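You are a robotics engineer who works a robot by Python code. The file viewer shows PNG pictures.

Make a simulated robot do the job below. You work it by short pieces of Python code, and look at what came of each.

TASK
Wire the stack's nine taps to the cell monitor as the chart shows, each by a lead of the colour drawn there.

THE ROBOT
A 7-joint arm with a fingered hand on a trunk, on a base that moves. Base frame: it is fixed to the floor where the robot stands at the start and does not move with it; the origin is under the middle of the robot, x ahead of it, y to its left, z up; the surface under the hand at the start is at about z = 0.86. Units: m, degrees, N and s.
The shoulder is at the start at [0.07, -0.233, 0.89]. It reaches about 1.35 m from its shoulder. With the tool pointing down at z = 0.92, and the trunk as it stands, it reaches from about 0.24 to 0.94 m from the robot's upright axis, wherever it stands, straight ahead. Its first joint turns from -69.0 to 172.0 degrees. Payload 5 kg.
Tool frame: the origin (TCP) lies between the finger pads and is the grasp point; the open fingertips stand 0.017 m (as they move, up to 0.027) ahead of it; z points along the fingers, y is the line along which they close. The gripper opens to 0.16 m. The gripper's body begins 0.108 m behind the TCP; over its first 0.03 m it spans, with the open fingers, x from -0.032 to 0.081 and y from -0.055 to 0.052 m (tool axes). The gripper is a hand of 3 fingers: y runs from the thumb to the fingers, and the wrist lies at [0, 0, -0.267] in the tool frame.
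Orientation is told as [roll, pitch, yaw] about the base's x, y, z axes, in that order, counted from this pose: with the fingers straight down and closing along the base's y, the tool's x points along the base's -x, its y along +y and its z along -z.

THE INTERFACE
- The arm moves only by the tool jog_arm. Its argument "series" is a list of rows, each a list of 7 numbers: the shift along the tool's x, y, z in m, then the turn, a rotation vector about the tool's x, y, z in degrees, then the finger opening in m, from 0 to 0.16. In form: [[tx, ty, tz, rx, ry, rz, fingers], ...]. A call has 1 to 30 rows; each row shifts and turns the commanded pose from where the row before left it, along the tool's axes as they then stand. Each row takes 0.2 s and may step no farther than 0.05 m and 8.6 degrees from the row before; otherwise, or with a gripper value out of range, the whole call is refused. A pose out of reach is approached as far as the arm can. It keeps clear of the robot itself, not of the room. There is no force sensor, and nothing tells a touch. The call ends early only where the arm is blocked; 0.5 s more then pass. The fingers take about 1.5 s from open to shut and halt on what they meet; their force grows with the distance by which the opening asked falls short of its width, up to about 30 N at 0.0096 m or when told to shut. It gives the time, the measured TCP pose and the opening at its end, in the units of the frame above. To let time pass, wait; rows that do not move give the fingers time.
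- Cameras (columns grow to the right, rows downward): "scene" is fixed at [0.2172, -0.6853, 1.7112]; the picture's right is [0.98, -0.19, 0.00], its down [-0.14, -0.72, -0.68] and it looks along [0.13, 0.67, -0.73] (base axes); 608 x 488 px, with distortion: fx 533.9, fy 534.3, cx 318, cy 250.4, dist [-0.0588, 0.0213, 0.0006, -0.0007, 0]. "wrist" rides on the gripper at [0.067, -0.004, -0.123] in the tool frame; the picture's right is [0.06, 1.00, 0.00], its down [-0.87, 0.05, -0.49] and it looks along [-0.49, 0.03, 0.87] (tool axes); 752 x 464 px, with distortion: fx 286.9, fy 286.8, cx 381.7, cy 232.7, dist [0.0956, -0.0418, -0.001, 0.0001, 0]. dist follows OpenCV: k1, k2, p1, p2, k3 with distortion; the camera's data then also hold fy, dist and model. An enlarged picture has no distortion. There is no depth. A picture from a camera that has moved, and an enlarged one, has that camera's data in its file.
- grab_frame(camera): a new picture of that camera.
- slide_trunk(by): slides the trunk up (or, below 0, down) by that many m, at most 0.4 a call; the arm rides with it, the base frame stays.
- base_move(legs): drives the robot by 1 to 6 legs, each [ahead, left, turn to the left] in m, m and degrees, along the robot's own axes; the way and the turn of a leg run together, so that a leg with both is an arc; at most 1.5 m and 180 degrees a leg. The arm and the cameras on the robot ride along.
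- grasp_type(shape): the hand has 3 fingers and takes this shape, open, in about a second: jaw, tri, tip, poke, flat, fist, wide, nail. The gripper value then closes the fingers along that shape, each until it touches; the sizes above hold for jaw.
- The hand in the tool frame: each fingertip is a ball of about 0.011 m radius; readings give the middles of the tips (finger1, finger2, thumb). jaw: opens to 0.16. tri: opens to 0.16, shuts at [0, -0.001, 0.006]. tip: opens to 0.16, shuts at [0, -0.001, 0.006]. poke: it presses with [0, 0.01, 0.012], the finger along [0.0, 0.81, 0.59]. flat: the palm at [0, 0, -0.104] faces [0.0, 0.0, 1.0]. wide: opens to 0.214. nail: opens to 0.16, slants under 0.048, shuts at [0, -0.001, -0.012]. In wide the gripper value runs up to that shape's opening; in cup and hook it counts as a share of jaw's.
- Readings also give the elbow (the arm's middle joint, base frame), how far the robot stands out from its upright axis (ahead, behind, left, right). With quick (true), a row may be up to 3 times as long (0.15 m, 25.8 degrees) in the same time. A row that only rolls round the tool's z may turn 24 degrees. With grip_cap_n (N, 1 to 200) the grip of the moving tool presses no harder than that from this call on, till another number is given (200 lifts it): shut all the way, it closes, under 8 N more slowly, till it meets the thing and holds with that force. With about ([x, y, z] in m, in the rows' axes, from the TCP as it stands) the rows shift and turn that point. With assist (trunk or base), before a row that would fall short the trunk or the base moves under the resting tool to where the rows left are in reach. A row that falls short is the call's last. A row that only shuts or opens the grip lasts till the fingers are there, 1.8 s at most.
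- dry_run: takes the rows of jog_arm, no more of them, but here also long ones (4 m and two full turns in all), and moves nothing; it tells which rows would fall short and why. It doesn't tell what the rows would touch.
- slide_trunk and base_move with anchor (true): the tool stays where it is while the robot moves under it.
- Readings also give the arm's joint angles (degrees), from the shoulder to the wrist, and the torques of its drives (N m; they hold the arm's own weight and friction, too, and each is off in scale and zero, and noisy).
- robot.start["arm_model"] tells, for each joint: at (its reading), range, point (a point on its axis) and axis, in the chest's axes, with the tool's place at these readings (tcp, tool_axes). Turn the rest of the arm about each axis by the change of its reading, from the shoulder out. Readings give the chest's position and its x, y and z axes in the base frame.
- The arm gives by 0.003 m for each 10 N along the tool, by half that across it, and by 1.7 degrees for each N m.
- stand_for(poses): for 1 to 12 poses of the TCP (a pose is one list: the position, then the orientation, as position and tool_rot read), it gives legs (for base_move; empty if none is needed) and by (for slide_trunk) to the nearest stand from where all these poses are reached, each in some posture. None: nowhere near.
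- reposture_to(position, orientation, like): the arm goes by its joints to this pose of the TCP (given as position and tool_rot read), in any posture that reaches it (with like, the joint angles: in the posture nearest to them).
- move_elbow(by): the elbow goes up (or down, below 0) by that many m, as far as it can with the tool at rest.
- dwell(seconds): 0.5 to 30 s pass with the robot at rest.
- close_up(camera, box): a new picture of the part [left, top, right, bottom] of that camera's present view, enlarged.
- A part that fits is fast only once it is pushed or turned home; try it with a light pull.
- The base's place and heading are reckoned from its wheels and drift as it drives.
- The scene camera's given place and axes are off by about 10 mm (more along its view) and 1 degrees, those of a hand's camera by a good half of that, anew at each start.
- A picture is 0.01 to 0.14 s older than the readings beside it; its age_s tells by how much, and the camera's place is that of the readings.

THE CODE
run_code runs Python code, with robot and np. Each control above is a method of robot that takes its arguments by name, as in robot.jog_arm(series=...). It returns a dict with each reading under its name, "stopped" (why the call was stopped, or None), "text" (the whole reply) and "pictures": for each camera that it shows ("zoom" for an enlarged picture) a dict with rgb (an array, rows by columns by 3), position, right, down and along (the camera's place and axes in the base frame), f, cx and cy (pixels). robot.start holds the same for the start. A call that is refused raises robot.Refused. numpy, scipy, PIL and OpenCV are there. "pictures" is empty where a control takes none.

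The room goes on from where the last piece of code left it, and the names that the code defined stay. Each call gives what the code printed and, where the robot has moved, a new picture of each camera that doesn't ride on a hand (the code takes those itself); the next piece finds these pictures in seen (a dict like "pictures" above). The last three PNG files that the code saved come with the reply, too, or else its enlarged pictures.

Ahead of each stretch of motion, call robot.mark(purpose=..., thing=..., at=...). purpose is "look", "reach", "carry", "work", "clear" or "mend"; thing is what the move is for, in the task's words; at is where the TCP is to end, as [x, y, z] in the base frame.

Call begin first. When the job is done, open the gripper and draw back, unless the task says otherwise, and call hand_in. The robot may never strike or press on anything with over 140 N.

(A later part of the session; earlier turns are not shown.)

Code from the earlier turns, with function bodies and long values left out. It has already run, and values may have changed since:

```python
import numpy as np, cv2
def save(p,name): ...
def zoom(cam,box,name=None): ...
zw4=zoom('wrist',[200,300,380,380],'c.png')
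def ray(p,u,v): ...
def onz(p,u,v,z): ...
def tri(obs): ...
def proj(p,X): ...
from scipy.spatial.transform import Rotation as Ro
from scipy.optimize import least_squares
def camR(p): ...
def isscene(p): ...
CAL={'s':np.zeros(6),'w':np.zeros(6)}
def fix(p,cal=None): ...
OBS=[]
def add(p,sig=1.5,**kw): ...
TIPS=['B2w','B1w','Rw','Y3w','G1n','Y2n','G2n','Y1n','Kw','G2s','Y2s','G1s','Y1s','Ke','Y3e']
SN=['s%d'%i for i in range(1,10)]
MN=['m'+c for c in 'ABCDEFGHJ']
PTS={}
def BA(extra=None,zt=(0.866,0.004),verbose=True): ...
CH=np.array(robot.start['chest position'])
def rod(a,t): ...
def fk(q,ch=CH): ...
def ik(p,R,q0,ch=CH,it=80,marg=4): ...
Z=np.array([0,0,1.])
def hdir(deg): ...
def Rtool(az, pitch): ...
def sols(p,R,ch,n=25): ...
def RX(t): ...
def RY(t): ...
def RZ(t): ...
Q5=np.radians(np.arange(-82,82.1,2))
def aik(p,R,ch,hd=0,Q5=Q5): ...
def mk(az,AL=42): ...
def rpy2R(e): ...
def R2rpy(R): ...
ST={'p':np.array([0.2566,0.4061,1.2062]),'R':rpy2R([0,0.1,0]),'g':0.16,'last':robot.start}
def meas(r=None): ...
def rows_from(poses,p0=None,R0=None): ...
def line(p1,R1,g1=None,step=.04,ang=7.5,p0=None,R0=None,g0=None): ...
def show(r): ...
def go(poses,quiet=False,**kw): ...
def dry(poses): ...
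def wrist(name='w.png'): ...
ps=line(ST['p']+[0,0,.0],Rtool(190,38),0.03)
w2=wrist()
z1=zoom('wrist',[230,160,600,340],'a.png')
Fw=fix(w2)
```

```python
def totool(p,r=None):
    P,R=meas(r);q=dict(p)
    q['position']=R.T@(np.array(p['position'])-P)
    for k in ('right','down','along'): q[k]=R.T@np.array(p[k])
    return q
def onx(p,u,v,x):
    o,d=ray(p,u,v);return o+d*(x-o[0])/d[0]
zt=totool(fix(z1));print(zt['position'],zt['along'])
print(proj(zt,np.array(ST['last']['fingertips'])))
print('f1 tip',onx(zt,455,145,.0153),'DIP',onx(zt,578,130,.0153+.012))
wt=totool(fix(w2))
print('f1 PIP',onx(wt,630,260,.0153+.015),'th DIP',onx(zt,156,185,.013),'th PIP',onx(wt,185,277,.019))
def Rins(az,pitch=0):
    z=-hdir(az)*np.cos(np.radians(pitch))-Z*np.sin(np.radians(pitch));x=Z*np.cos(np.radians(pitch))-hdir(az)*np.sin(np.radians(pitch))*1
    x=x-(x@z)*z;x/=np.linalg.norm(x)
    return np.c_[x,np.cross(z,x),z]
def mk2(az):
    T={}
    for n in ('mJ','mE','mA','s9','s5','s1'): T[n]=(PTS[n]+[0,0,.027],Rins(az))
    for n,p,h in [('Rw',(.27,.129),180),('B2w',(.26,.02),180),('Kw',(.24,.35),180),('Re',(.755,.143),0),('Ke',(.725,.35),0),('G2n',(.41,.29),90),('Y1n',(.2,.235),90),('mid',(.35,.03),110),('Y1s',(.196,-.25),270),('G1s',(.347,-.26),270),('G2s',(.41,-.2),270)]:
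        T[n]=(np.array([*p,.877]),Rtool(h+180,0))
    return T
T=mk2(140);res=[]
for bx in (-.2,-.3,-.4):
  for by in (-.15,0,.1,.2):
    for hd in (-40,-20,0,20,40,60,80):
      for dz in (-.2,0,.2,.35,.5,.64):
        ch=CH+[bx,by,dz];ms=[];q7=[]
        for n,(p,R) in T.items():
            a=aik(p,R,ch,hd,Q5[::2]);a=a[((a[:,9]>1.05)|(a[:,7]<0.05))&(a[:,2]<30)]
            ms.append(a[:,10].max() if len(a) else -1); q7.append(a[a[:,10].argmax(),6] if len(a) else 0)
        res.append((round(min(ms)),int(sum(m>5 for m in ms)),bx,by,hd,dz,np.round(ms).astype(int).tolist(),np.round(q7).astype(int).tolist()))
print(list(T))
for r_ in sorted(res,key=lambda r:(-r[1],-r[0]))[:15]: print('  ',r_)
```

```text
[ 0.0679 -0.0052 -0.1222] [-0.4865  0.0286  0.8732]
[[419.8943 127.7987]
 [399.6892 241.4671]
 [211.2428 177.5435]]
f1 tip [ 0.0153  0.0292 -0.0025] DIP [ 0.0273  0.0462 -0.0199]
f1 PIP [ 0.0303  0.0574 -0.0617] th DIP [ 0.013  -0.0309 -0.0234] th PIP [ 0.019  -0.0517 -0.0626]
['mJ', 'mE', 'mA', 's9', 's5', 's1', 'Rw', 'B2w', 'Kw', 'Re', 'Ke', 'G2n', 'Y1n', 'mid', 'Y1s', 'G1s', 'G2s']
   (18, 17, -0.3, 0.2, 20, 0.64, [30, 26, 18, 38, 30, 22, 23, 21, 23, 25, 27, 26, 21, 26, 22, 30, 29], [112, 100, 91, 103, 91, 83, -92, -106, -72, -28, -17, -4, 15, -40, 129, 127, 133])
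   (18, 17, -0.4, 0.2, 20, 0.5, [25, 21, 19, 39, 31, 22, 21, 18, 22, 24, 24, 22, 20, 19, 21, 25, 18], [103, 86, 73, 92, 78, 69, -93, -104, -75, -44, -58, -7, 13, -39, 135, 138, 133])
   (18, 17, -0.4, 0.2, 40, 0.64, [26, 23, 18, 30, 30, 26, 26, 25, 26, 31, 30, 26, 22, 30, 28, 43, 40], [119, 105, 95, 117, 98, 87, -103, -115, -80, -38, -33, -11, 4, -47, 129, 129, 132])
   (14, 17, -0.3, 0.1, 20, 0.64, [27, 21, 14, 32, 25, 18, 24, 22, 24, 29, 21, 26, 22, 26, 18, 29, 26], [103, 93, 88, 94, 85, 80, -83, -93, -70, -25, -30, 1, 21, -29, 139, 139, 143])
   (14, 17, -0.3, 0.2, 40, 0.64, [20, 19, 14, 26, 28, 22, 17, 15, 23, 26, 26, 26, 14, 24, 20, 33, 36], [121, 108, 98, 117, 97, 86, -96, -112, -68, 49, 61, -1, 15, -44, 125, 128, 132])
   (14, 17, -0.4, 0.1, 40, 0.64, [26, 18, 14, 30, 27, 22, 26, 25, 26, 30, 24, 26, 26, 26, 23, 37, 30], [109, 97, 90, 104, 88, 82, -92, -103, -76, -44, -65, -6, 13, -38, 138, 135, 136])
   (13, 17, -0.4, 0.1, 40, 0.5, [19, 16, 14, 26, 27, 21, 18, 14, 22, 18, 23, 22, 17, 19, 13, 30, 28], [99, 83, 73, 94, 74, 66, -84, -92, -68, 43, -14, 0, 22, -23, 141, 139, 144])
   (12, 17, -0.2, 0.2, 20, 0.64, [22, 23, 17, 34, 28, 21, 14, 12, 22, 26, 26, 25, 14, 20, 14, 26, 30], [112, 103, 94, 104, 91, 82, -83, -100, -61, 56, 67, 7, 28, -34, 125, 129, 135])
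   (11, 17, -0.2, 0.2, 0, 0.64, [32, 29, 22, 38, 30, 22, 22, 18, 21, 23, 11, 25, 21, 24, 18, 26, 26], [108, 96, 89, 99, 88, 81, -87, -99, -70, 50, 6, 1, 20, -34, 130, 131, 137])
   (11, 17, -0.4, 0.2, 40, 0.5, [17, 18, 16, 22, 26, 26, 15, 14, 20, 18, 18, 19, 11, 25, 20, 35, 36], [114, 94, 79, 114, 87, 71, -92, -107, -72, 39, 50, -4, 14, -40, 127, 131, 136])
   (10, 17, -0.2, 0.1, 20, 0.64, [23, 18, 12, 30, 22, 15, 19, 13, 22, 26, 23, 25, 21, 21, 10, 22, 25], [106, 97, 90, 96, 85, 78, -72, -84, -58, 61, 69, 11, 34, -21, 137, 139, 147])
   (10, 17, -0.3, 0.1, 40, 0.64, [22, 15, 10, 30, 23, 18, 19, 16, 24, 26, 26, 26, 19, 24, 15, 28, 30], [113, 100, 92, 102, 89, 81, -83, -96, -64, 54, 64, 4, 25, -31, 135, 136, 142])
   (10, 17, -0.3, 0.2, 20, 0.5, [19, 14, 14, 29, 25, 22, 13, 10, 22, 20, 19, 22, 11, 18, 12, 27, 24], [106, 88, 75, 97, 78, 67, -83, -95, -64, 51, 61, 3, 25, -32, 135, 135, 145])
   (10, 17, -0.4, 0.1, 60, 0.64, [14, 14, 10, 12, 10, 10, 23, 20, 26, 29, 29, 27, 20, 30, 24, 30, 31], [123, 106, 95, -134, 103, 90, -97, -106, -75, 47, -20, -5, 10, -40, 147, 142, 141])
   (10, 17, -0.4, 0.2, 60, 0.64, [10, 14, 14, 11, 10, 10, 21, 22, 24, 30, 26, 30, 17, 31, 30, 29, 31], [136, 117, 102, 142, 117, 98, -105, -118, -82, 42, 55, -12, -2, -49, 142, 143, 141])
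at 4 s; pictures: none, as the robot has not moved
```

```python
robot.mark(purpose='reach',thing='red lead',at=[0.755,0.137,0.877])
r=robot.slide_trunk(by=0.32,anchor=True);ST['last']=r;show(r)
if not r['stopped']:
    r=robot.slide_trunk(by=0.29,anchor=True);ST['last']=r;show(r)
print(r['text'])
```

```text
t 6.7 pos [0.256  0.406  1.2063] err mm [-0.6 -0.1  0.1] rot err [-0.   0.1 -0. ] open 0.0303 stopped None
  q [140.8, -13.8, -98.7, 81.6, 44.6, 90.8, -151.8] elbow [0.4115, -0.0644, 1.4297] trunk [-0.409, 0.531] tips [[0.0151, 0.0253, 0.0062], [-0.0144, 0.0245, 0.0056], [0.0003, -0.0271, 0.0046]]
t 7.6 pos [0.2561 0.406  1.2064] err mm [-0.5 -0.1  0.2] rot err [-0.   0.1 -0. ] open 0.0303 stopped None
  q [141.8, -14.1, -101.1, 82.9, 46.0, 88.9, -152.8] elbow [0.4084, -0.0626, 1.45] trunk [-0.426, 0.514] tips [[0.0151, 0.0253, 0.0062], [-0.0144, 0.0245, 0.0056], [0.0003, -0.0271, 0.0046]]
time: 7.6
position: [0.2561, 0.406, 1.2064]
tool_rot: [0.0, 38.1, 10.0]
opening: 0.0303
shape: tip
fingertips: [[0.0151, 0.0253, 0.0062], [-0.0144, 0.0245, 0.0056], [0.0003, -0.0271, 0.0046]]
joint angles: [141.8, -14.1, -101.1, 82.9, 46.0, 88.9, -152.8]
joint torques: [29.81, 23.84, 11.13, -12.41, 1.01, -0.53, -0.04]
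elbow: [0.4084, -0.0626, 1.45]
out of reach, approached as far as the arm can: row 1
trunk travel left (down, up): [-0.426, 0.514]
robot x, y, heading: [-0.002, 0.0012, 0.1]
stands out: [0.548, 0.28, 0.492, 0.317]
chest position: [0.0031, -0.0, 1.035]
chest axes: [[1.0, 0.0, -0.0032], [0.0, 1.0, -0.0002], [0.0032, 0.0002, 1.0]]
at 8 s; pictures: scene
```

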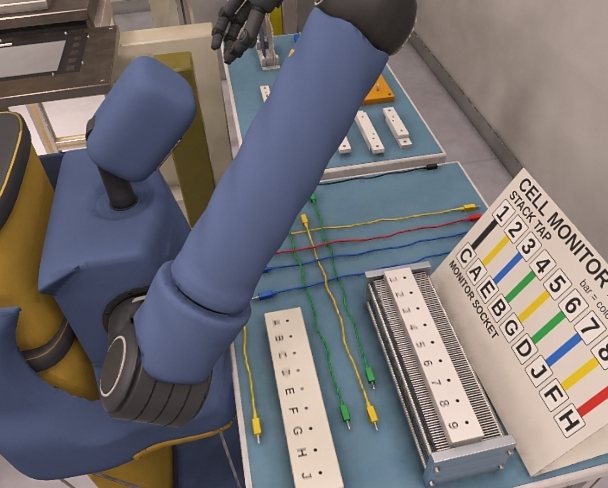

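```python
ps=line([0.46,0.24,1.16],Rtool(180,0),0.03)
print(dry(ps))
for ch,hd in [(CH+[0,0,.146],0),(CH+[-.18,.07,.146],15),(CH+[-.36,.1,.146],30),(CH+[-.36,.1,.4],30),(CH+[-.36,.1,.62],30)]:
    a=aik(np.array([0.46,0.24,1.16]),Rtool(180,0),ch,hd);a=a[(a[:,10]>6)&(a[:,2]<30)]
    print(ch,hd)
    for row in a[::max(1,len(a)//5)]: print('    ',np.round(row[:7]).astype(int),np.round(row[7:10],2),round(row[10]))
```

```text
would fall short: row 5, 6, 7 (row 5: joint 1, 7 at its end (1 is at the shoulder); short by 0.028 m and 5.0 degrees; another posture of the arm reaches the last pose; with assist the robot looks for a place from which the rows are in reach)
fingertips at the last pose, as now bent (base frame): [[0.444, 0.264, 1.154], [0.474, 0.264, 1.154], [0.459, 0.212, 1.155]]
[ 0.0031 -0.0009  1.0363] 0
     [147   1 -92  98 -76  56 104] [ 0.38 -0.2   1.51] 8
     [151   1 -97 100 -68  59 107] [ 0.35 -0.2   1.53] 16
     [ 155    1 -102  100  -60   61  110] [ 0.32 -0.2   1.54] 15
     [ 158    0 -106  101  -52   63  114] [ 0.29 -0.2   1.55] 12
     [ 161    0 -110  102  -44   65  118] [ 0.26 -0.2   1.56] 9
[-0.1769  0.0691  1.0363] 15
     [ 150   14 -119   95  -76   56   88] [ 0.26 -0.16  1.51] 8
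     [ 153   13 -123   96  -70   58   90] [ 0.24 -0.16  1.52] 14
     [ 155   12 -127   97  -64   60   93] [ 0.22 -0.15  1.53] 15
     [ 157   10 -131   98  -58   62   96] [ 0.2  -0.15  1.54] 13
     [ 160    9 -134   98  -52   64   98] [ 0.18 -0.14  1.55] 10
     [ 161    8 -138   99  -46   65  102] [ 0.16 -0.13  1.56] 9
     [ 163    6 -141   99  -40   66  105] [ 0.14 -0.12  1.56] 6
[-0.3569  0.0991  1.0363] 30
[-0.3569  0.0991  1.2903] 30
     [ 131   37 -127   99  -76   30   85] [ 0.29 -0.16  1.58] 8
     [ 132   36 -129   99  -74   31   86] [ 0.29 -0.16  1.59] 10
     [ 134   36 -131   99  -72   32   86] [ 0.28 -0.15  1.6 ] 12
     [ 135   35 -133  100  -70   33   87] [ 0.28 -0.15  1.61] 14
     [ 136   34 -135  100  -68   33   87] [ 0.27 -0.14  1.62] 12
     [ 137   33 -137  100  -66   34   88] [ 0.27 -0.14  1.63] 10
     [ 138   32 -139  100  -64   35   89] [ 0.26 -0.14  1.63] 8
[-0.3569  0.0991  1.5103] 30
     [ 106   43 -113  100  -76    9   86] [ 0.36 -0.17  1.61] 8
     [ 109   42 -119  101  -72   11   87] [ 0.36 -0.16  1.64] 12
     [ 113   40 -124  101  -68   13   88] [ 0.35 -0.15  1.66] 16
     [ 116   39 -129  102  -64   15   90] [ 0.35 -0.14  1.69] 18
     [ 118   37 -134  102  -60   17   91] [ 0.34 -0.13  1.71] 13
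     [ 121   35 -139  102  -56   18   92] [ 0.34 -0.12  1.73] 8
at 8 s; pictures: scene
```

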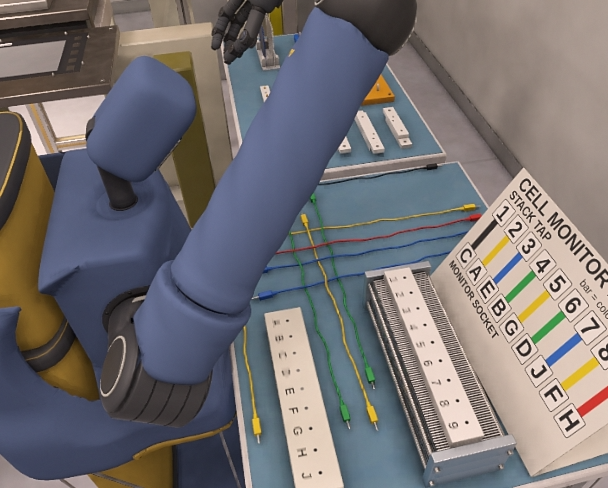

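```python
for zz in (.05,.15,.25): print(onz(fix(z1),268,130,zz),onz(fix(z1),245,65,zz))
T=mk2(140);res=[]
for n in ('mJ','mA','s9','s1'): T[n+'h']=(T[n][0]+[-.03,.03,.12],T[n][1])
for bx in (-.33,-.38,-.43):
  for by in (.08,.12):
    for hd in (15,25,35,45):
      for dz in (.5,.56,.62):
        ch=CH+[bx,by,dz];ms=[];q7=[]
        for n,(p,R) in T.items():
            a=aik(p,R,ch,hd,Q5[::2]);a=a[((a[:,9]>1.05)|(a[:,7]<0.05))&(a[:,2]<30)]
            ms.append(a[:,10].max() if len(a) else -1); q7.append(a[a[:,10].argmax(),6] if len(a) else 0)
        res.append((round(min(ms)),int(sum(m>5 for m in ms)),bx,by,hd,dz,np.round(ms).astype(int).tolist()))
print(list(T))
for r_ in sorted(res,key=lambda r:(-r[1],-r[0]))[:10]: print('  ',r_)
for n in ('mJ','mA','mAh','s1'):
    a=aik(*T[n],CH+[-.4,.11,.62],30);a=a[(a[:,10]>4)]
    print(n)
    for row in a[::max(1,len(a)//8)]: print('    ',np.round(row[:7]).astype(int),np.round(row[7:10],2),round(row[10]))
```

```text
[-0.0471  0.2818  0.05  ] [-0.1813  0.1968  0.05  ]
[-0.022   0.2913  0.15  ] [-0.1458  0.2129  0.15  ]
[0.0031 0.3008 0.25  ] [-0.1104  0.2289  0.25  ]
['mJ', 'mE', 'mA', 's9', 's5', 's1', 'Rw', 'B2w', 'Kw', 'Re', 'Ke', 'G2n', 'Y1n', 'mid', 'Y1s', 'G1s', 'G2s', 'mJh', 'mAh', 's9h', 's1h']
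   (13, 21, -0.43, 0.12, 35, 0.56, [29, 22, 15, 34, 30, 22, 22, 22, 22, 27, 14, 22, 22, 22, 22, 34, 23, 13, 13, 28, 18])
   (12, 21, -0.33, 0.12, 25, 0.62, [28, 22, 14, 34, 26, 18, 23, 21, 24, 26, 26, 26, 22, 26, 18, 26, 26, 14, 12, 24, 15])
   (12, 21, -0.43, 0.12, 45, 0.62, [26, 20, 14, 26, 26, 23, 26, 25, 26, 29, 26, 26, 25, 26, 25, 38, 35, 19, 12, 18, 21])
   (11, 21, -0.38, 0.12, 25, 0.56, [26, 22, 15, 35, 26, 19, 22, 21, 23, 27, 21, 23, 22, 22, 18, 20, 22, 11, 13, 25, 16])
   (11, 21, -0.38, 0.12, 35, 0.62, [26, 20, 14, 34, 27, 21, 26, 22, 25, 29, 29, 26, 23, 26, 21, 36, 26, 16, 11, 27, 18])
   (11, 21, -0.43, 0.12, 45, 0.56, [22, 20, 14, 22, 22, 22, 22, 20, 22, 26, 27, 22, 20, 20, 21, 37, 34, 13, 11, 14, 21])
   (10, 21, -0.33, 0.08, 25, 0.62, [26, 18, 13, 31, 24, 17, 23, 22, 25, 30, 23, 26, 22, 26, 17, 26, 26, 13, 10, 24, 14])
   (10, 21, -0.33, 0.08, 35, 0.62, [23, 18, 10, 30, 24, 18, 23, 18, 24, 24, 30, 26, 22, 26, 15, 29, 26, 12, 10, 22, 14])
   (10, 21, -0.33, 0.12, 35, 0.62, [26, 18, 13, 34, 26, 18, 21, 18, 24, 25, 26, 26, 20, 26, 17, 31, 31, 14, 10, 23, 16])
   (10, 21, -0.38, 0.08, 35, 0.62, [26, 18, 13, 34, 26, 18, 25, 23, 25, 30, 23, 26, 23, 26, 19, 33, 26, 15, 10, 26, 16])
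mJ
     [ 51 -11 143 109 -68 -13  56] [0.1  0.22 1.14] 4
     [ 47 -16 135 110 -60  -9  58] [0.05 0.24 1.11] 7
     [-14 -18  50 112  18   1  90] [-0.39  0.02  0.98] 5
     [-19 -14  42 112  26   0  93] [-0.41 -0.04  0.98] 9
     [-23  -9  35 111  34  -2  96] [-0.42 -0.09  0.98] 14
     [-26  -4  29 111  42  -3  99] [-0.42 -0.15  0.99] 19
     [-29   2  22 110  50  -6 102] [-0.41 -0.21  1.  ] 25
     [-31   8  16 110  58  -9 105] [-0.39 -0.26  1.02] 26
     [-32  15  10 109  66 -12 108] [-0.37 -0.32  1.03] 18
     [-33  21   3 108  74 -15 110] [-0.34 -0.36  1.05] 10
mA
     [-16 -18  10 110  54  11  82] [-0.4   0.03  0.99] 5
     [-16 -17   9 110  56  11  82] [-0.4   0.02  0.98] 6
     [-17 -15   7 110  58  10  83] [-0.4   0.    0.98] 8
     [-17 -14   5 109  60   9  83] [-0.39 -0.01  0.98] 9
     [-17 -12   4 109  62   9  84] [-0.39 -0.02  0.97] 11
     [-17 -11   2 109  64   8  85] [-0.38 -0.03  0.97] 12
     [-17  -9   1 109  66   7  85] [-0.37 -0.04  0.97] 14
     [-17  -8  -1 109  68   6  86] [-0.37 -0.06  0.97] 15
     [-17  -6  -2 109  70   6  86] [-0.36 -0.07  0.97] 14
     [-17  -5  -4 108  72   5  87] [-0.35 -0.08  0.96] 12
     [-17  -3  -5 108  74   4  87] [-0.35 -0.09  0.96] 10
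     [-16  -2  -7 108  76   3  87] [-0.34 -0.1   0.96] 8
     [-16   0  -8 108  78   2  88] [-0.33 -0.11  0.96] 6
mAh
     [-18 -18   0 124  60   8  69] [-0.42  0.03  0.99] 5
     [-18 -16  -1 124  62   7  69] [-0.41  0.01  0.99] 7
     [-18 -15  -2 124  64   7  69] [-0.41  0.    0.98] 8
     [-18 -13  -3 124  66   6  69] [-0.4  -0.01  0.98] 10
     [-18 -12  -5 124  68   6  70] [-0.39 -0.02  0.98] 11
     [-18 -10  -6 124  70   6  70] [-0.39 -0.03  0.97] 13
     [-17  -9  -7 124  72   5  70] [-0.38 -0.05  0.97] 12
     [-17  -7  -9 124  74   5  71] [-0.37 -0.06  0.97] 10
     [-17  -6 -10 124  76   4  71] [-0.36 -0.07  0.97] 8
     [-17  -4 -11 123  78   4  71] [-0.35 -0.08  0.96] 6
s1
     [  9 -18  29  99  40   7  69] [-0.2   0.13  0.98] 5
     [  8 -15  25  99  44   5  71] [-0.2   0.11  0.97] 8
     [  6 -13  21  99  48   4  73] [-0.19  0.08  0.97] 10
     [  5 -10  17  98  52   2  75] [-0.19  0.06  0.96] 13
     [ 5 -7 14 98 56  0 77] [-0.18  0.03  0.96] 16
     [ 4 -4 10 97 60 -2 79] [-0.17  0.01  0.95] 19
     [ 4 -1  6 97 64 -4 80] [-0.16 -0.02  0.95] 20
     [ 3  3  2 96 68 -6 82] [-0.15 -0.05  0.95] 16
     [ 3  6 -1 96 72 -8 83] [-0.13 -0.07  0.96] 12
     [  4   9  -5  95  76 -11  85] [-0.12 -0.1   0.96] 8
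at 8 s; pictures: none, as the robot has not moved
```

```python
def tf(p,R,bx,by,hd):
    H=RZ(np.radians(np.array(float(hd))));return H.T@(p-[bx,by,0]),H.T@R
def sf(T,names,bx,by,hd):
    ps=[]
    for n in names:
        p,R=tf(*T[n],bx,by,hd);ps.append([float(v) for v in list(p)+list(R2rpy(R))])
    return robot.stand_for(poses=ps)['text'].replace('\n',' | ')
for az in (140,150,205):
    T=mk2(az)
    for st in [(-.4,.11,30),(-.4,.11,0),(-.4,-.1,0),(-.4,.11,-20)]:
        print(az,st,sf(T,['mJ','mE','mA','s9','s1','Rw','Kw','Re','Ke','G2n','Y1n','mid'],*st))
```

```text
140 (-0.4, 0.11, 30) legs: [[0.15, 0.0, 0.0]] | by: 0.3
140 (-0.4, 0.11, 0) legs: [[0.075, 0.0, 0.0], [0.0, 0.0, 15.0]] | by: 0.2
140 (-0.4, -0.1, 0) legs: [[-0.075, 0.075, 0.0], [0.0, 0.0, 90.0]] | by: 0.2
140 (-0.4, 0.11, -20) legs: [[0.0, 0.0, 60.0]] | by: 0.3
150 (-0.4, 0.11, 30) legs: [[0.15, -0.075, 0.0]] | by: 0.3
150 (-0.4, 0.11, 0) legs: [[0.15, 0.0, 0.0], [0.0, 0.0, 15.0]] | by: 0.3
150 (-0.4, -0.1, 0) legs: [[-0.075, 0.075, 0.0], [0.0, 0.0, 90.0]] | by: 0.2
150 (-0.4, 0.11, -20) legs: [[0.0, 0.0, 60.0]] | by: 0.3
205 (-0.4, 0.11, 30) legs: [[0.15, -0.075, 0.0]] | by: 0.3
205 (-0.4, 0.11, 0) legs: [[0.15, 0.0, 0.0], [0.0, 0.0, 15.0]] | by: 0.3
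205 (-0.4, -0.1, 0) legs: None | by: None
205 (-0.4, 0.11, -20) legs: [[0.0, 0.0, 60.0]] | by: 0.2
at 8 s; pictures: scene
```

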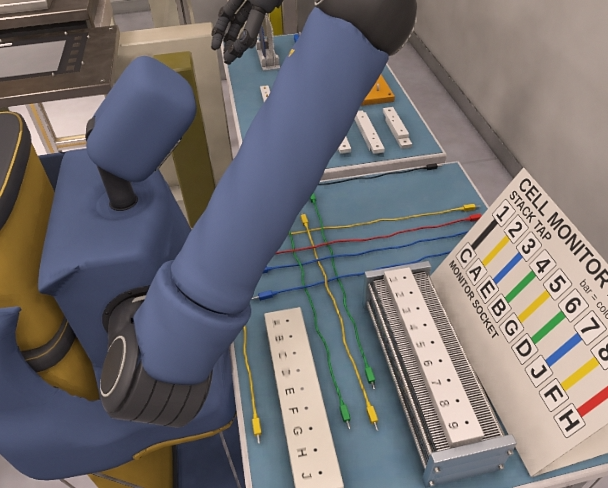

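```python
T=mk2(143)
for st in [(-.4,.11,30),(-.33,.11,25),(-.28,.08,25),(-.33,.11,10)]:
    print(st)
    for names in (['mJ'],['mA'],['mJ','mE','mA','s9','s1'],['Re','Ke'],['Rw','Kw','G2n','Y1n','mid','Re','Ke'],['mJ','mE','mA','s9','s1','Rw','Kw','Re','Ke','G2n','Y1n','mid']):
        print('   ',names,sf(T,names,*st))
```

```text
(-0.4, 0.11, 30)
    ['mJ'] legs: [] | by: 0.2
    ['mA'] legs: [] | by: 0.2
    ['mJ', 'mE', 'mA', 's9', 's1'] legs: [] | by: 0.2
    ['Re', 'Ke'] legs: [[0.15, -0.075, 0.0]] | by: 0.2
    ['Rw', 'Kw', 'G2n', 'Y1n', 'mid', 'Re', 'Ke'] legs: [[0.15, -0.075, 0.0]] | by: 0.3
    ['mJ', 'mE', 'mA', 's9', 's1', 'Rw', 'Kw', 'Re', 'Ke', 'G2n', 'Y1n', 'mid'] legs: [[0.15, 0.0, 0.0]] | by: 0.3
(-0.33, 0.11, 25)
    ['mJ'] legs: [] | by: 0.2
    ['mA'] legs: [] | by: 0.2
    ['mJ', 'mE', 'mA', 's9', 's1'] legs: [] | by: 0.3
    ['Re', 'Ke'] legs: [[0.15, 0.0, 0.0]] | by: 0.2
    ['Rw', 'Kw', 'G2n', 'Y1n', 'mid', 'Re', 'Ke'] legs: [[0.075, 0.0, 0.0]] | by: 0.2
    ['mJ', 'mE', 'mA', 's9', 's1', 'Rw', 'Kw', 'Re', 'Ke', 'G2n', 'Y1n', 'mid'] legs: [[0.075, 0.0, 0.0]] | by: 0.3
(-0.28, 0.08, 25)
    ['mJ'] legs: [] | by: 0.3
    ['mA'] legs: [[-0.075, 0.0, 0.0]] | by: 0.2
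    ['mJ', 'mE', 'mA', 's9', 's1'] legs: [[-0.075, 0.075, 0.0]] | by: 0.2
    ['Re', 'Ke'] legs: [[0.075, 0.0, 0.0]] | by: 0.2
    ['Rw', 'Kw', 'G2n', 'Y1n', 'mid', 'Re', 'Ke'] legs: [] | by: 0.0
    ['mJ', 'mE', 'mA', 's9', 's1', 'Rw', 'Kw', 'Re', 'Ke', 'G2n', 'Y1n', 'mid'] legs: [[-0.075, 0.075, 0.0], [0.0, 0.0, 15.0]] | by: 0.3
(-0.33, 0.11, 10)
    ['mJ'] legs: [] | by: 0.2
    ['mA'] legs: [] | by: 0.2
    ['mJ', 'mE', 'mA', 's9', 's1'] legs: [] | by: 0.2
    ['Re', 'Ke'] legs: [[0.15, 0.0, 0.0], [0.0, 0.0, 15.0]] | by: 0.2
    ['Rw', 'Kw', 'G2n', 'Y1n', 'mid', 'Re', 'Ke'] legs: [[0.15, 0.0, 0.0]] | by: 0.2
    ['mJ', 'mE', 'mA', 's9', 's1', 'Rw', 'Kw', 'Re', 'Ke', 'G2n', 'Y1n', 'mid'] legs: [[0.075, 0.0, 0.0]] | by: 0.3
at 8 s; pictures: scene
```

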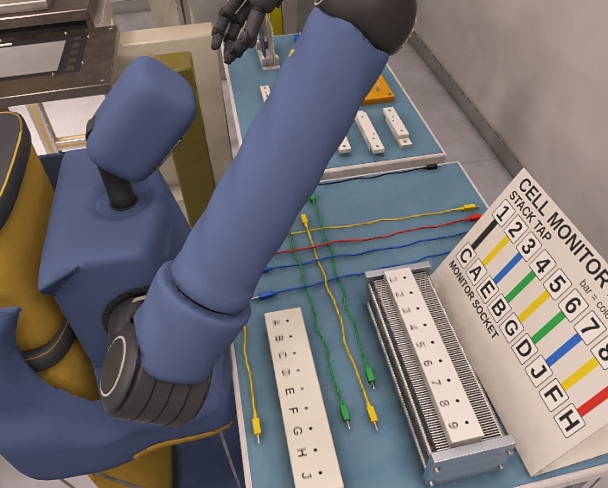

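```python
for az in (180,230):
  print('az',az)
  for ch,hd in [(CH+[0,0,.146],0),(CH+[0,0,.35],0),(CH+[0,0,.58],0),(CH+[-.16,.06,.58],15),(CH+[-.32,.09,.58],30)]:
    a=aik(np.array([0.52,0.2,1.13]),Rtool(az,0),ch,hd);a=a[(a[:,10]>6)&(a[:,2]<30)]
    print(ch,hd)
    for row in a[::max(1,len(a)//3)]: print('    ',np.round(row[:7]).astype(int),np.round(row[7:10],2),round(row[10]))
```

```text
az 180
[ 0.0031 -0.0009  1.0363] 0
     [144   4 -97  99 -76  52  99] [ 0.41 -0.23  1.49] 8
     [ 152    3 -107  101  -60   58  105] [ 0.35 -0.23  1.53] 18
     [ 159    1 -116  103  -44   61  112] [ 0.29 -0.21  1.56] 11
[ 0.0031 -0.0009  1.2403] 0
     [123   4 -93 112 -76  30 111] [ 0.54 -0.23  1.55] 8
     [ 139    1 -109  113  -52   37  117] [ 0.45 -0.21  1.66] 24
     [ 152   -5 -124  115  -28   42  124] [ 0.35 -0.16  1.72] 18
     [ 163  -13 -136  115   -4   43  133] [ 0.26 -0.08  1.75] 7
[ 0.0031 -0.0009  1.4703] 0
     [ 103    1 -100  114  -76    8  113] [ 0.62 -0.2   1.59] 8
     [ 115   -3 -113  115  -58   13  117] [ 0.58 -0.17  1.7 ] 20
     [ 127   -9 -124  116  -40   18  122] [ 0.52 -0.12  1.78] 14
     [ 137  -16 -134  117  -22   20  127] [ 0.45 -0.05  1.84] 7
[-0.1569  0.0591  1.4703] 15
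     [ 104   25 -106  110  -76    8   99] [ 0.52 -0.22  1.59] 8
     [ 113   22 -119  111  -64   13  101] [ 0.5  -0.19  1.66] 20
     [ 120   17 -130  112  -52   17  105] [ 0.47 -0.16  1.73] 17
     [ 127   12 -140  112  -40   20  108] [ 0.44 -0.11  1.78] 7
[-0.3169  0.0891  1.4703] 30
     [ 108   45 -115   99  -76   10   83] [ 0.4  -0.2   1.58] 8
     [ 113   43 -124  100  -70   13   85] [ 0.39 -0.19  1.62] 14
     [ 118   41 -132  101  -64   16   86] [ 0.38 -0.17  1.66] 15
     [ 122   38 -139  102  -58   19   89] [ 0.37 -0.16  1.69] 8
az 230
[ 0.0031 -0.0009  1.0363] 0
     [144   4 -97  99 -76  52  49] [ 0.41 -0.23  1.49] 8
     [ 152    3 -107  101  -60   58   55] [ 0.35 -0.23  1.53] 18
     [ 159    1 -116  103  -44   61   62] [ 0.29 -0.21  1.56] 11
[ 0.0031 -0.0009  1.2403] 0
     [123   4 -93 112 -76  30  61] [ 0.54 -0.23  1.55] 8
     [ 139    1 -109  113  -52   37   67] [ 0.45 -0.21  1.66] 24
     [ 152   -5 -124  115  -28   42   74] [ 0.35 -0.16  1.72] 18
     [ 163  -13 -136  115   -4   43   83] [ 0.26 -0.08  1.75] 7
[ 0.0031 -0.0009  1.4703] 0
     [ 103    1 -100  114  -76    8   63] [ 0.62 -0.2   1.59] 8
     [ 115   -3 -113  115  -58   13   67] [ 0.58 -0.17  1.7 ] 20
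     [ 127   -9 -124  116  -40   18   72] [ 0.52 -0.12  1.78] 14
     [ 137  -16 -134  117  -22   20   77] [ 0.45 -0.05  1.84] 7
[-0.1569  0.0591  1.4703] 15
     [ 104   25 -106  110  -76    8   49] [ 0.52 -0.22  1.59] 8
     [ 113   22 -119  111  -64   13   51] [ 0.5  -0.19  1.66] 20
     [ 120   17 -130  112  -52   17   55] [ 0.47 -0.16  1.73] 17
     [ 127   12 -140  112  -40   20   58] [ 0.44 -0.11  1.78] 7
[-0.3169  0.0891  1.4703] 30
     [ 108   45 -115   99  -76   10   33] [ 0.4  -0.2   1.58] 8
     [ 113   43 -124  100  -70   13   35] [ 0.39 -0.19  1.62] 14
     [ 118   41 -132  101  -64   16   36] [ 0.38 -0.17  1.66] 15
     [ 122   38 -139  102  -58   19   39] [ 0.37 -0.16  1.69] 8
at 8 s; pictures: none, as the robot has not moved
```

```python
def chest(): return np.array(ST['last']['chest position'])
q0=np.array(ST['last']['joint angles']);q1=np.array([152,3,-107,101,-60,58,105.])
for t in np.linspace(0,1,7):
    x,R,P,A=fk(q0+(q1-q0)*t,chest());print(round(t,2),x,P[3],P[5])
def repo(p,R,like=None):
    kw={} if like is None else {'like':[float(v) for v in like]}
    r=robot.reposture_to(position=[float(v) for v in p],orientation=[float(v) for v in R2rpy(R)],**kw)
    ST['last']=r;ST['p']=np.array(p,float);ST['R']=R;show(r);return r
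r=repo([0.52,0.2,1.13],Rtool(180,0),q1)
w3=wrist()
```

```text
0.0 [0.2533 0.4049 1.207 ] [ 0.4084 -0.0606  1.452 ] [0.4146 0.4339 1.4175]
0.17 [0.2736 0.4126 1.1988] [ 0.4012 -0.0876  1.4678] [0.4355 0.4185 1.4106]
0.33 [0.3097 0.4118 1.1828] [ 0.3925 -0.1149  1.4825] [0.4588 0.3931 1.4032]
0.5 [0.3592 0.3944 1.1631] [ 0.3825 -0.1426  1.4958] [0.4817 0.3574 1.3971]
0.67 [0.4165 0.3548 1.1446] [ 0.3712 -0.1705  1.5078] [0.5015 0.3121 1.3938]
0.83 [0.4734 0.2903 1.1328] [ 0.3588 -0.1985  1.5183] [0.5153 0.2591 1.3943]
1.0 [0.5206 0.2025 1.1323] [ 0.3454 -0.2267  1.5272] [0.5212 0.2009 1.399 ]
t 15.8 pos [0.52   0.2004 1.1304] err mm [0.  0.4 0.4] rot err [ 0.1 -0.2  0. ] open 0.0303 stopped None
  q [151.8, 3.0, -106.2, 101.4, -61.1, 57.4, 104.7] elbow [0.347, -0.228, 1.5252] trunk [-0.426, 0.514] tips [[0.0151, 0.0253, 0.0062], [-0.0144, 0.0245, 0.0056], [0.0003, -0.0271, 0.0046]]
at 16 s; pictures: scene, w.png
```

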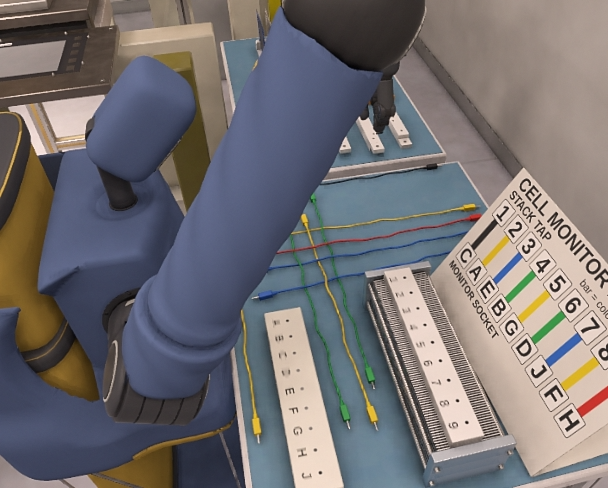

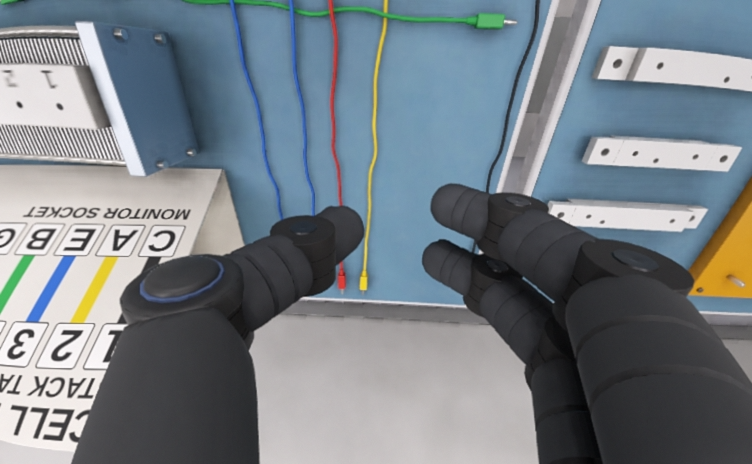

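```python
zA=zoom('wrist',[0,10,220,190],'a.png')
zB=zoom('wrist',[460,0,752,240],'b.png')
zC=zoom('wrist',[300,170,520,305],'c.png')
rC=ST['last']
```

```text
at 16 s; pictures: a.png, b.png, c.png
```

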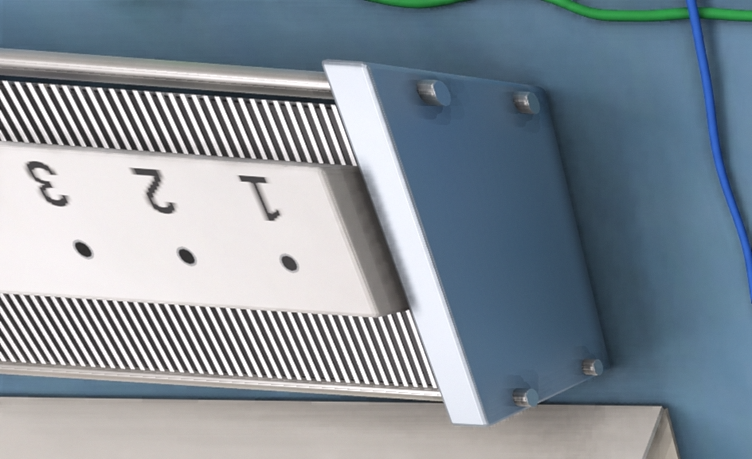

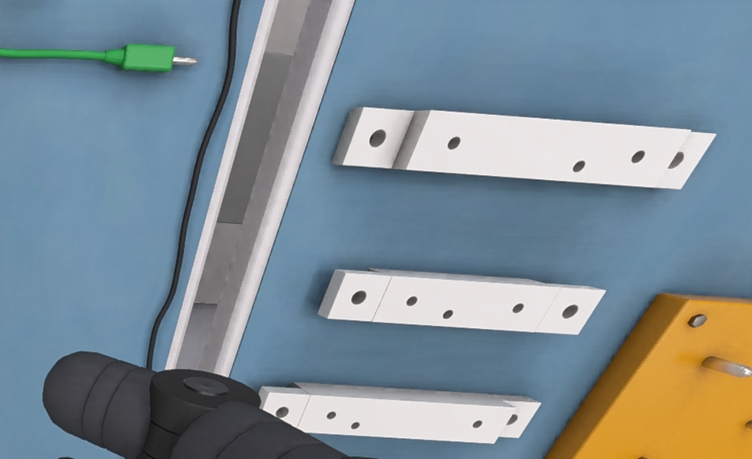

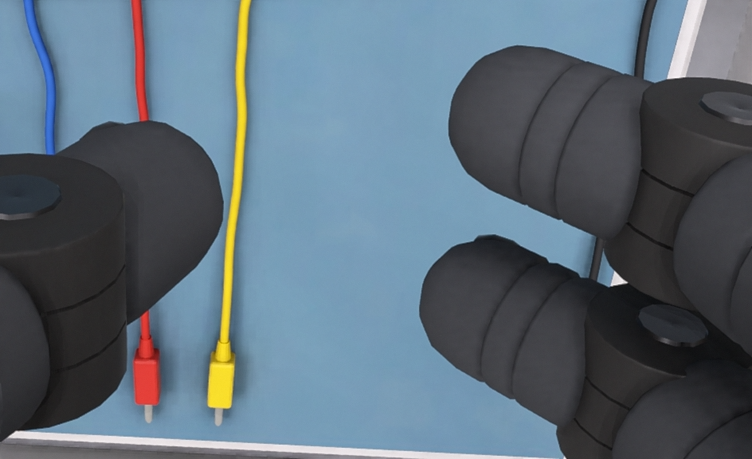

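```python
def ballfit(p,c,r,a0,a1):
    g=cv2.GaussianBlur(p['rgb'].astype(np.float32),(0,0),0.8).sum(2)
    from scipy.ndimage import map_coordinates as mc
    pts=[]
    for a in np.radians(np.linspace(a0,a1,30)):
        rr=np.arange(r-12,r+12,.25);u=c[0]+rr*np.cos(a);v=c[1]+rr*np.sin(a)
        d=np.gradient(mc(g,[v,u],order=1));k=d.argmax();pts.append((u[k],v[k]))
    D=np.array([ray(p,*q)[1] for q in pts])
    w=np.ones(len(D))
    for it in range(5):
        n=np.linalg.lstsq(D*w[:,None],w,rcond=None)[0];e=D@n-1;w=1/(1+(e/(1.5*np.median(np.abs(e))+1e-9))**2)
    ang=np.arccos(1/np.linalg.norm(n));n/=np.linalg.norm(n)
    return proj(p,np.array(p['position'])+n)[0],ang
FT=[]
Pm,Rm=meas(rC)
for c,r_,a0,a1,tip in [((523,122),76,115,275,0),((489,306),70,125,262,1),((146,199),78,-80,45,2)]:
    uv,ang=ballfit(zC,c,r_,a0,a1);X=Pm+Rm@np.array(rC['fingertips'][tip])
    print(uv,proj(fix(zC),X),np.sin(ang)*np.linalg.norm(X-zC['position']));FT.append((zC,X,uv))
def ftres(P,cal): return np.concatenate([(proj(fix(p,cal),X)[0]-uv)/4 for p,X,uv in FT])
add(zA,1.5,s1=(290,263),s2=(186,256),s3=(83,250))
add(zB,1.5,G2n=(197,61),p1=(377,138),p2=(454,143),p3=(579,166),p4=(638,157),p5=(359,297),p6=(570,312),p7=(282,412))
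add(zC,2,Y3e=(218,426),Re=(149,422))
add(zw4,2,Re=(235,299))
TIPS.append('Re')
sd=BA(ftres)
for n in TIPS+['s1','s9','mA','mJ']: print(n,PTS[n],sd[n]*1000)
print(ftres(PTS,CAL)*4)
```

```text
[524.4645 121.1435] [[471.6585 113.2098]] 0.010634643055526461
[487.1138 305.582 ] [[437.828  288.1323]] 0.010420266038165264
[139.9282 202.8068] [[103.2133 189.778 ]] 0.012218414319939513
cost 12.877525529100211 281
scene [ 7.7301 -7.1646 16.0082] [ 0.8955 -0.0508  0.8469] sd [2.1865 2.6489 2.1989] [0.1194 0.1067 0.0968]
wrist [-6.824  -4.2522  5.5384] [ 0.1203 -0.0523 -0.3114] sd [0.4065 0.4139 1.5693] [0.0918 0.0683 0.0787]
B2w [0.2269 0.0176 0.8687] [1.1375 1.2616 1.6691]
B1w [0.2266 0.0884 0.8686] [1.1317 1.1831 1.6734]
Rw [0.234  0.127  0.8683] [1.1323 1.1477 1.6866]
Y3w [0.2323 0.1909 0.8685] [1.136  1.0835 1.6885]
G1n [0.3325 0.2637 0.8686] [1.0926 0.8727 1.6844]
Y2n [0.3723 0.2507 0.8689] [1.1237 0.88   1.6838]
G2n [0.4069 0.3258 0.8685] [1.0578 0.7937 1.5993]
Y1n [0.2031 0.2717 0.8686] [1.044  0.9011 1.6993]
Kw [0.2019 0.3424 0.8682] [1.0499 0.8614 1.744 ]
G2s [ 0.411  -0.2304  0.8691] [1.2658 1.4549 1.7061]
Y2s [ 0.3954 -0.3043  0.8687] [1.5176 1.6367 1.8156]
G1s [ 0.351  -0.292   0.8687] [1.4983 1.6405 1.8156]
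Y1s [ 0.2016 -0.2846  0.8687] [1.5012 1.6501 1.8156]
Ke [0.7594 0.3485 0.8687] [1.4888 1.175  1.6606]
Y3e [0.7898 0.1787 0.8694] [1.3595 0.9108 1.6707]
Re [0.7914 0.1434 0.8688] [1.8858 0.9936 1.7788]
s1 [ 0.5039 -0.0799  0.9729] [0.9365 0.9172 1.5853]
s9 [ 0.5055 -0.3664  0.9729] [1.1796 1.2919 1.6006]
mA [ 0.285  -0.0809  0.9078] [0.9811 1.0541 1.634 ]
mJ [ 0.2862 -0.3677  0.9078] [1.1799 1.3201 1.6493]
[ 1.8691  2.8023 -2.2781 -1.09   -0.1189 -1.6238]
at 16 s; pictures: none, as the robot has not moved
```

```python
robot.mark(purpose='reach',thing='red lead',at=[0.75,0.143,0.877])
r=robot.slide_trunk(by=0.40,anchor=True);ST['last']=r;show(r);print('out of reach' in r['text'])
if 'out of reach' not in r['text'] and not r['stopped']:
    th=np.radians(30);w=np.array([-.32,.09]);c,s=np.cos(th/2),np.sin(th/2)
    a=np.array([[c,s],[-s,c]])@w/(np.sin(th/2)/(th/2));print(a)
    r=robot.base_move(legs=[[float(a[0]),float(a[1]),30.]],anchor=True);ST['last']=r;show(r)
print(r['text'])
w4=wrist()
```

```text
t 22.1 pos [0.5202 0.1998 1.1281] err mm [ 0.2 -0.2 -1.9] rot err [-0.1  0.1  0. ] open 0.0303 stopped None
  q [124.4, -4.5, -116.3, 116.5, -49.7, 18.6, 119.6] elbow [0.5381, -0.1542, 1.7365] trunk [-0.826, 0.114] tips [[0.0151, 0.0253, 0.0062], [-0.0144, 0.0245, 0.0056], [0.0003, -0.0271, 0.0046]]
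False
[-0.2891  0.1717]
t 29.4 pos [0.5146 0.1871 1.1295] err mm [ -5.4 -12.9  -0.5] rot err [ 0.2  0.2 -0.6] open 0.0303 stopped None
  q [128.7, 34.0, -146.3, 103.3, -52.0, 23.4, 91.3] elbow [0.3314, -0.1501, 1.714] trunk [-0.827, 0.113] tips [[0.0151, 0.0253, 0.0062], [-0.0144, 0.0245, 0.0056], [0.0003, -0.0271, 0.0046]]
time: 29.4
position: [0.5146, 0.1871, 1.1295]
tool_rot: [0.2, 0.2, -0.6]
opening: 0.0303
shape: tip
fingertips: [[0.0151, 0.0253, 0.0062], [-0.0144, 0.0245, 0.0056], [0.0003, -0.0271, 0.0046]]
joint angles: [128.7, 34.0, -146.3, 103.3, -52.0, 23.4, 91.3]
joint torques: [45.99, -10.0, 12.41, -5.96, -0.1, -0.13, -0.12]
elbow: [0.3314, -0.1501, 1.714]
trunk travel left (down, up): [-0.827, 0.113]
robot x, y, heading: [-0.3248, 0.0868, 29.3]
stands out: [0.845, 0.28, 0.28, 0.637]
chest position: [-0.3193, 0.0869, 1.4368]
chest axes: [[0.8732, 0.4874, -0.0044], [-0.4873, 0.8732, 0.0039], [0.0058, -0.0013, 1.0]]
at 29 s; pictures: scene, w.png
```

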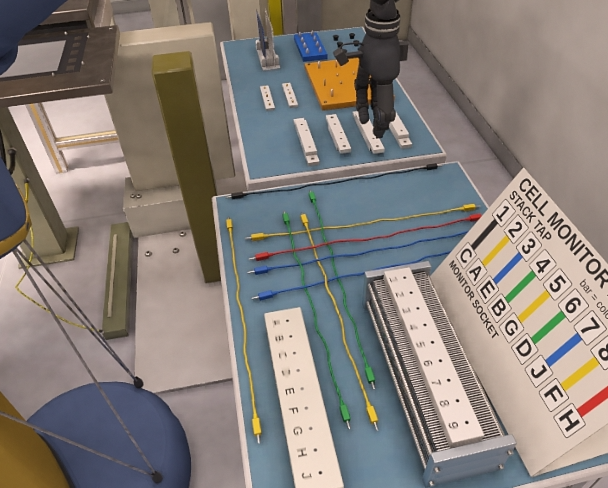

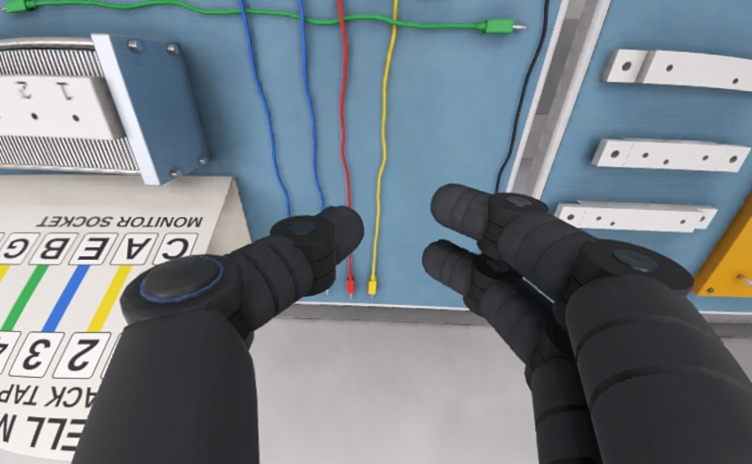

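```python
OLD={id(o[1]) for o in OBS if not isscene(o[1])}|{id(zC)}
zA2=zoom('wrist',[0,0,220,190],'a.png')
zB2=zoom('wrist',[460,0,752,240],'b.png')
zC2=zoom('wrist',[300,170,520,305],'c.png')
```

```text
at 29 s; pictures: a.png, b.png, c.png
```

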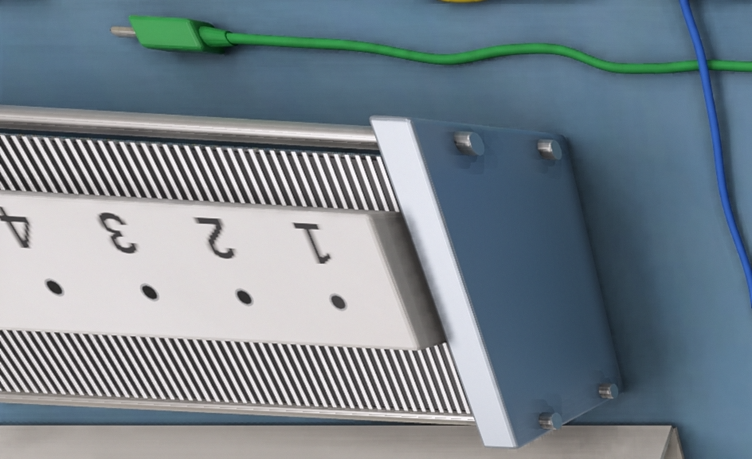

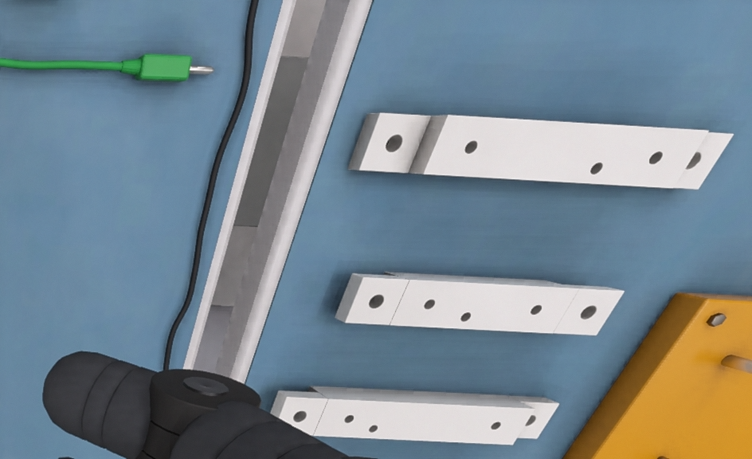

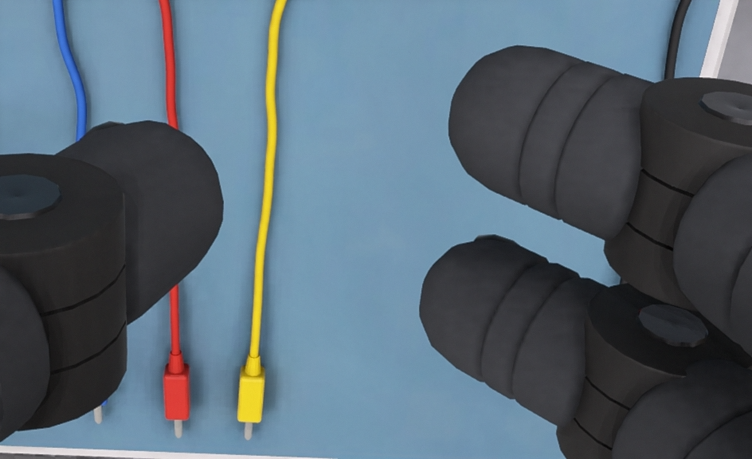

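```python
add(zA2,1.5,s1=(338,302),s2=(245,297),s3=(150,292),s4=(54,288),G2s=(111,31))
add(zB2,1.5,G2n=(213,70),p1=(394,143),p2=(471,147),p3=(597,168),p4=(656,158),p5=(376,301),p6=(588,313),p7=(300,416))
add(zC2,2,Y3e=(248,439),Re=(178,438))
CAL['o']=np.zeros(3)
def warp(q,t,rv):
    q=dict(q);R=Ro.from_rotvec(rv).as_matrix();q['position']=np.array(q['position'])+t
    for k in ('right','down','along'): q[k]=R@np.array(q[k])
    return q
def BA(zt=(0.868,0.004),verbose=True):
    names=sorted({o[0] for o in OBS})
    for n in names:
        if n not in PTS:
            ob=[(fix(o[1]),o[2],o[3]) for o in OBS if o[0]==n]; PTS[n]=onz(*ob[0],0.87)
    pics={}
    for o in OBS: pics.setdefault(id(o[1]),(o[1],[]))[1].append(o)
    key=lambda p:tuple(np.round(p['position'],4))
    stops=sorted({key(p) for p,_ in pics.values() if not isscene(p)})
    n0=15+6*len(stops);si={k:15+6*i for i,k in enumerate(stops)}
    x0=np.concatenate([CAL['s'],CAL['w'],CAL['o'],np.zeros(6*len(stops))]+[PTS[n] for n in names]); idx={n:n0+3*i for i,n in enumerate(names)}
    def cam(p,x):
        q=fix(p,{'s':x[:6],'w':x[6:12]})
        if not isscene(p):
            i=si[key(p)];q=warp(q,x[i:i+3],x[i+3:i+6])
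            if id(p) in OLD:
                rv=np.array([0,0,x[14]]);d=q['position']-[.4,.1,0];q=warp(q,np.r_[x[12:14],0]+np.cross(rv,d),rv)
        return q
    def res(x):
        P={n:x[i:i+3] for n,i in idx.items()};r=[]
        for p,os_ in pics.values():
            uv=proj(cam(p,x),np.array([P[o[0]] for o in os_]))
            r.append(((uv-np.array([o[2:4] for o in os_]))/np.array([[o[4]] for o in os_])).ravel())
        r+=[x[:3]/.02,x[3:6]/np.radians(1.5),x[6:9]/.005,x[9:12]/np.radians(.5),x[12:15]/.02]
        r.append((x[15:n0].reshape(-1,6)/np.r_[[.0004]*3,[np.radians(.1)]*3]).ravel())
        zz=np.array([P[n][2] for n in TIPS if n in P]); r.append((zz-zz.mean())/.0007); r.append([(zz.mean()-zt[0])/zt[1]])
        for N in (SN,MN):
            Q=np.array([P[n] for n in N]); r.append((Q[:,2]-Q[:,2].mean())/.0002); r.append((np.diff(Q,2,axis=0)/.0001).ravel())
        r.append(ftres(P,{'s':x[:6],'w':x[6:12]}))
        return np.concatenate(r)
    s=least_squares(res,x0,loss='soft_l1',f_scale=2,x_scale=0.01)
    x=s.x;CAL['s']=x[:6];CAL['w']=x[6:12];CAL['o']=x[12:15]
    for n,i in idx.items(): PTS[n]=x[i:i+3]
    sd=np.sqrt(np.diag(np.linalg.pinv(s.jac.T@s.jac)))
    if verbose:
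        print('cost',s.cost,len(s.fun),'drift',x[12:14]*1000,np.degrees(x[14]))
        print('scene',CAL['s'][:3]*1000,np.degrees(CAL['s'][3:]),'sd',sd[:3]*1000,np.degrees(sd[3:6]))
        print('wrist',CAL['w'][:3]*1000,np.degrees(CAL['w'][3:]),'sd',sd[6:9]*1000,np.degrees(sd[9:12]))
        print('stops',np.round(np.c_[x[15:n0].reshape(-1,6)[:,:3]*1000,np.degrees(x[15:n0].reshape(-1,6)[:,3:])],2).tolist())
        for o in OBS:
            e=proj(cam(o[1],x),PTS[o[0]])[0]-o[2:4]
            if np.linalg.norm(e)>3*o[4]: print(' big',o[0],isscene(o[1]),e)
    return {n:sd[i:i+3] for n,i in idx.items()}
sd=BA()
for n in TIPS+['s1','s9','mA','mJ']: print(n,PTS[n],sd[n]*1000)
ST['p'],ST['R']=meas()
print(dry(line([0.745,0.14,0.95],Rtool(180,0),0.03)))
```

```text
cost 13.83548652557133 332 drift [-0.2072 -0.2424] 0.03811410753014679
scene [ 6.3133 -4.4011 14.4785] [ 0.9562 -0.0617  1.0166] sd [4.0612 2.7806 3.3908] [0.1159 0.1872 0.1723]
wrist [-6.6722 -3.8182  5.133 ] [ 0.3029 -0.1257 -0.1493] sd [0.5135 0.4773 1.5678] [0.1361 0.145  0.1688]
stops [[0.02, 0.02, 0.07, 0.07, -0.03, -0.0], [-0.0, -0.0, 0.7, -0.03, -0.01, 0.0], [-0.02, -0.02, -0.89, -0.04, 0.04, 0.02]]
B2w [0.2246 0.0171 0.8676] [1.5875 1.7412 1.8843]
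B1w [0.2245 0.0879 0.8676] [1.4907 1.6695 1.8868]
Rw [0.232  0.1266 0.8674] [1.4482 1.6308 1.8913]
Y3w [0.2304 0.1907 0.8676] [1.4218 1.6046 1.8925]
G1n [0.3311 0.2634 0.8676] [1.319  1.3294 1.8897]
Y2n [0.3709 0.2503 0.8677] [1.3219 1.2799 1.89  ]
G2n [0.4056 0.3256 0.8676] [1.3402 1.2084 1.8437]
Y1n [0.2014 0.2717 0.8676] [1.3901 1.587  1.897 ]
Kw [0.2004 0.3426 0.8674] [1.4497 1.6247 1.9086]
G2s [ 0.4087 -0.2317  0.8676] [2.007  1.9772 1.8817]
Y2s [ 0.3927 -0.3059  0.8676] [2.4148 2.2117 1.9268]
G1s [ 0.3483 -0.2935  0.8676] [2.3955 2.21   1.9268]
Y1s [ 0.1988 -0.2856  0.8676] [2.4961 2.3338 1.9268]
Ke [0.7585 0.3473 0.8675] [2.0201 1.7383 1.8701]
Y3e [0.7885 0.1774 0.8677] [1.9043 1.5603 1.8682]
Re [0.7893 0.1424 0.8677] [2.2886 1.5949 1.9126]
s1 [ 0.5022 -0.0813  0.9714] [1.4677 1.4101 1.7366]
s9 [ 0.503  -0.3684  0.9714] [2.3586 2.1207 1.7484]
mA [ 0.2826 -0.0818  0.9067] [1.6122 1.592  1.8303]
mJ [ 0.2833 -0.3691  0.9067] [2.4762 2.1513 1.8419]
every row is in reach
fingertips at the last pose, as now bent (base frame): [[0.73, 0.164, 0.945], [0.76, 0.164, 0.945], [0.745, 0.112, 0.946]]
at 29 s; pictures: scene
```

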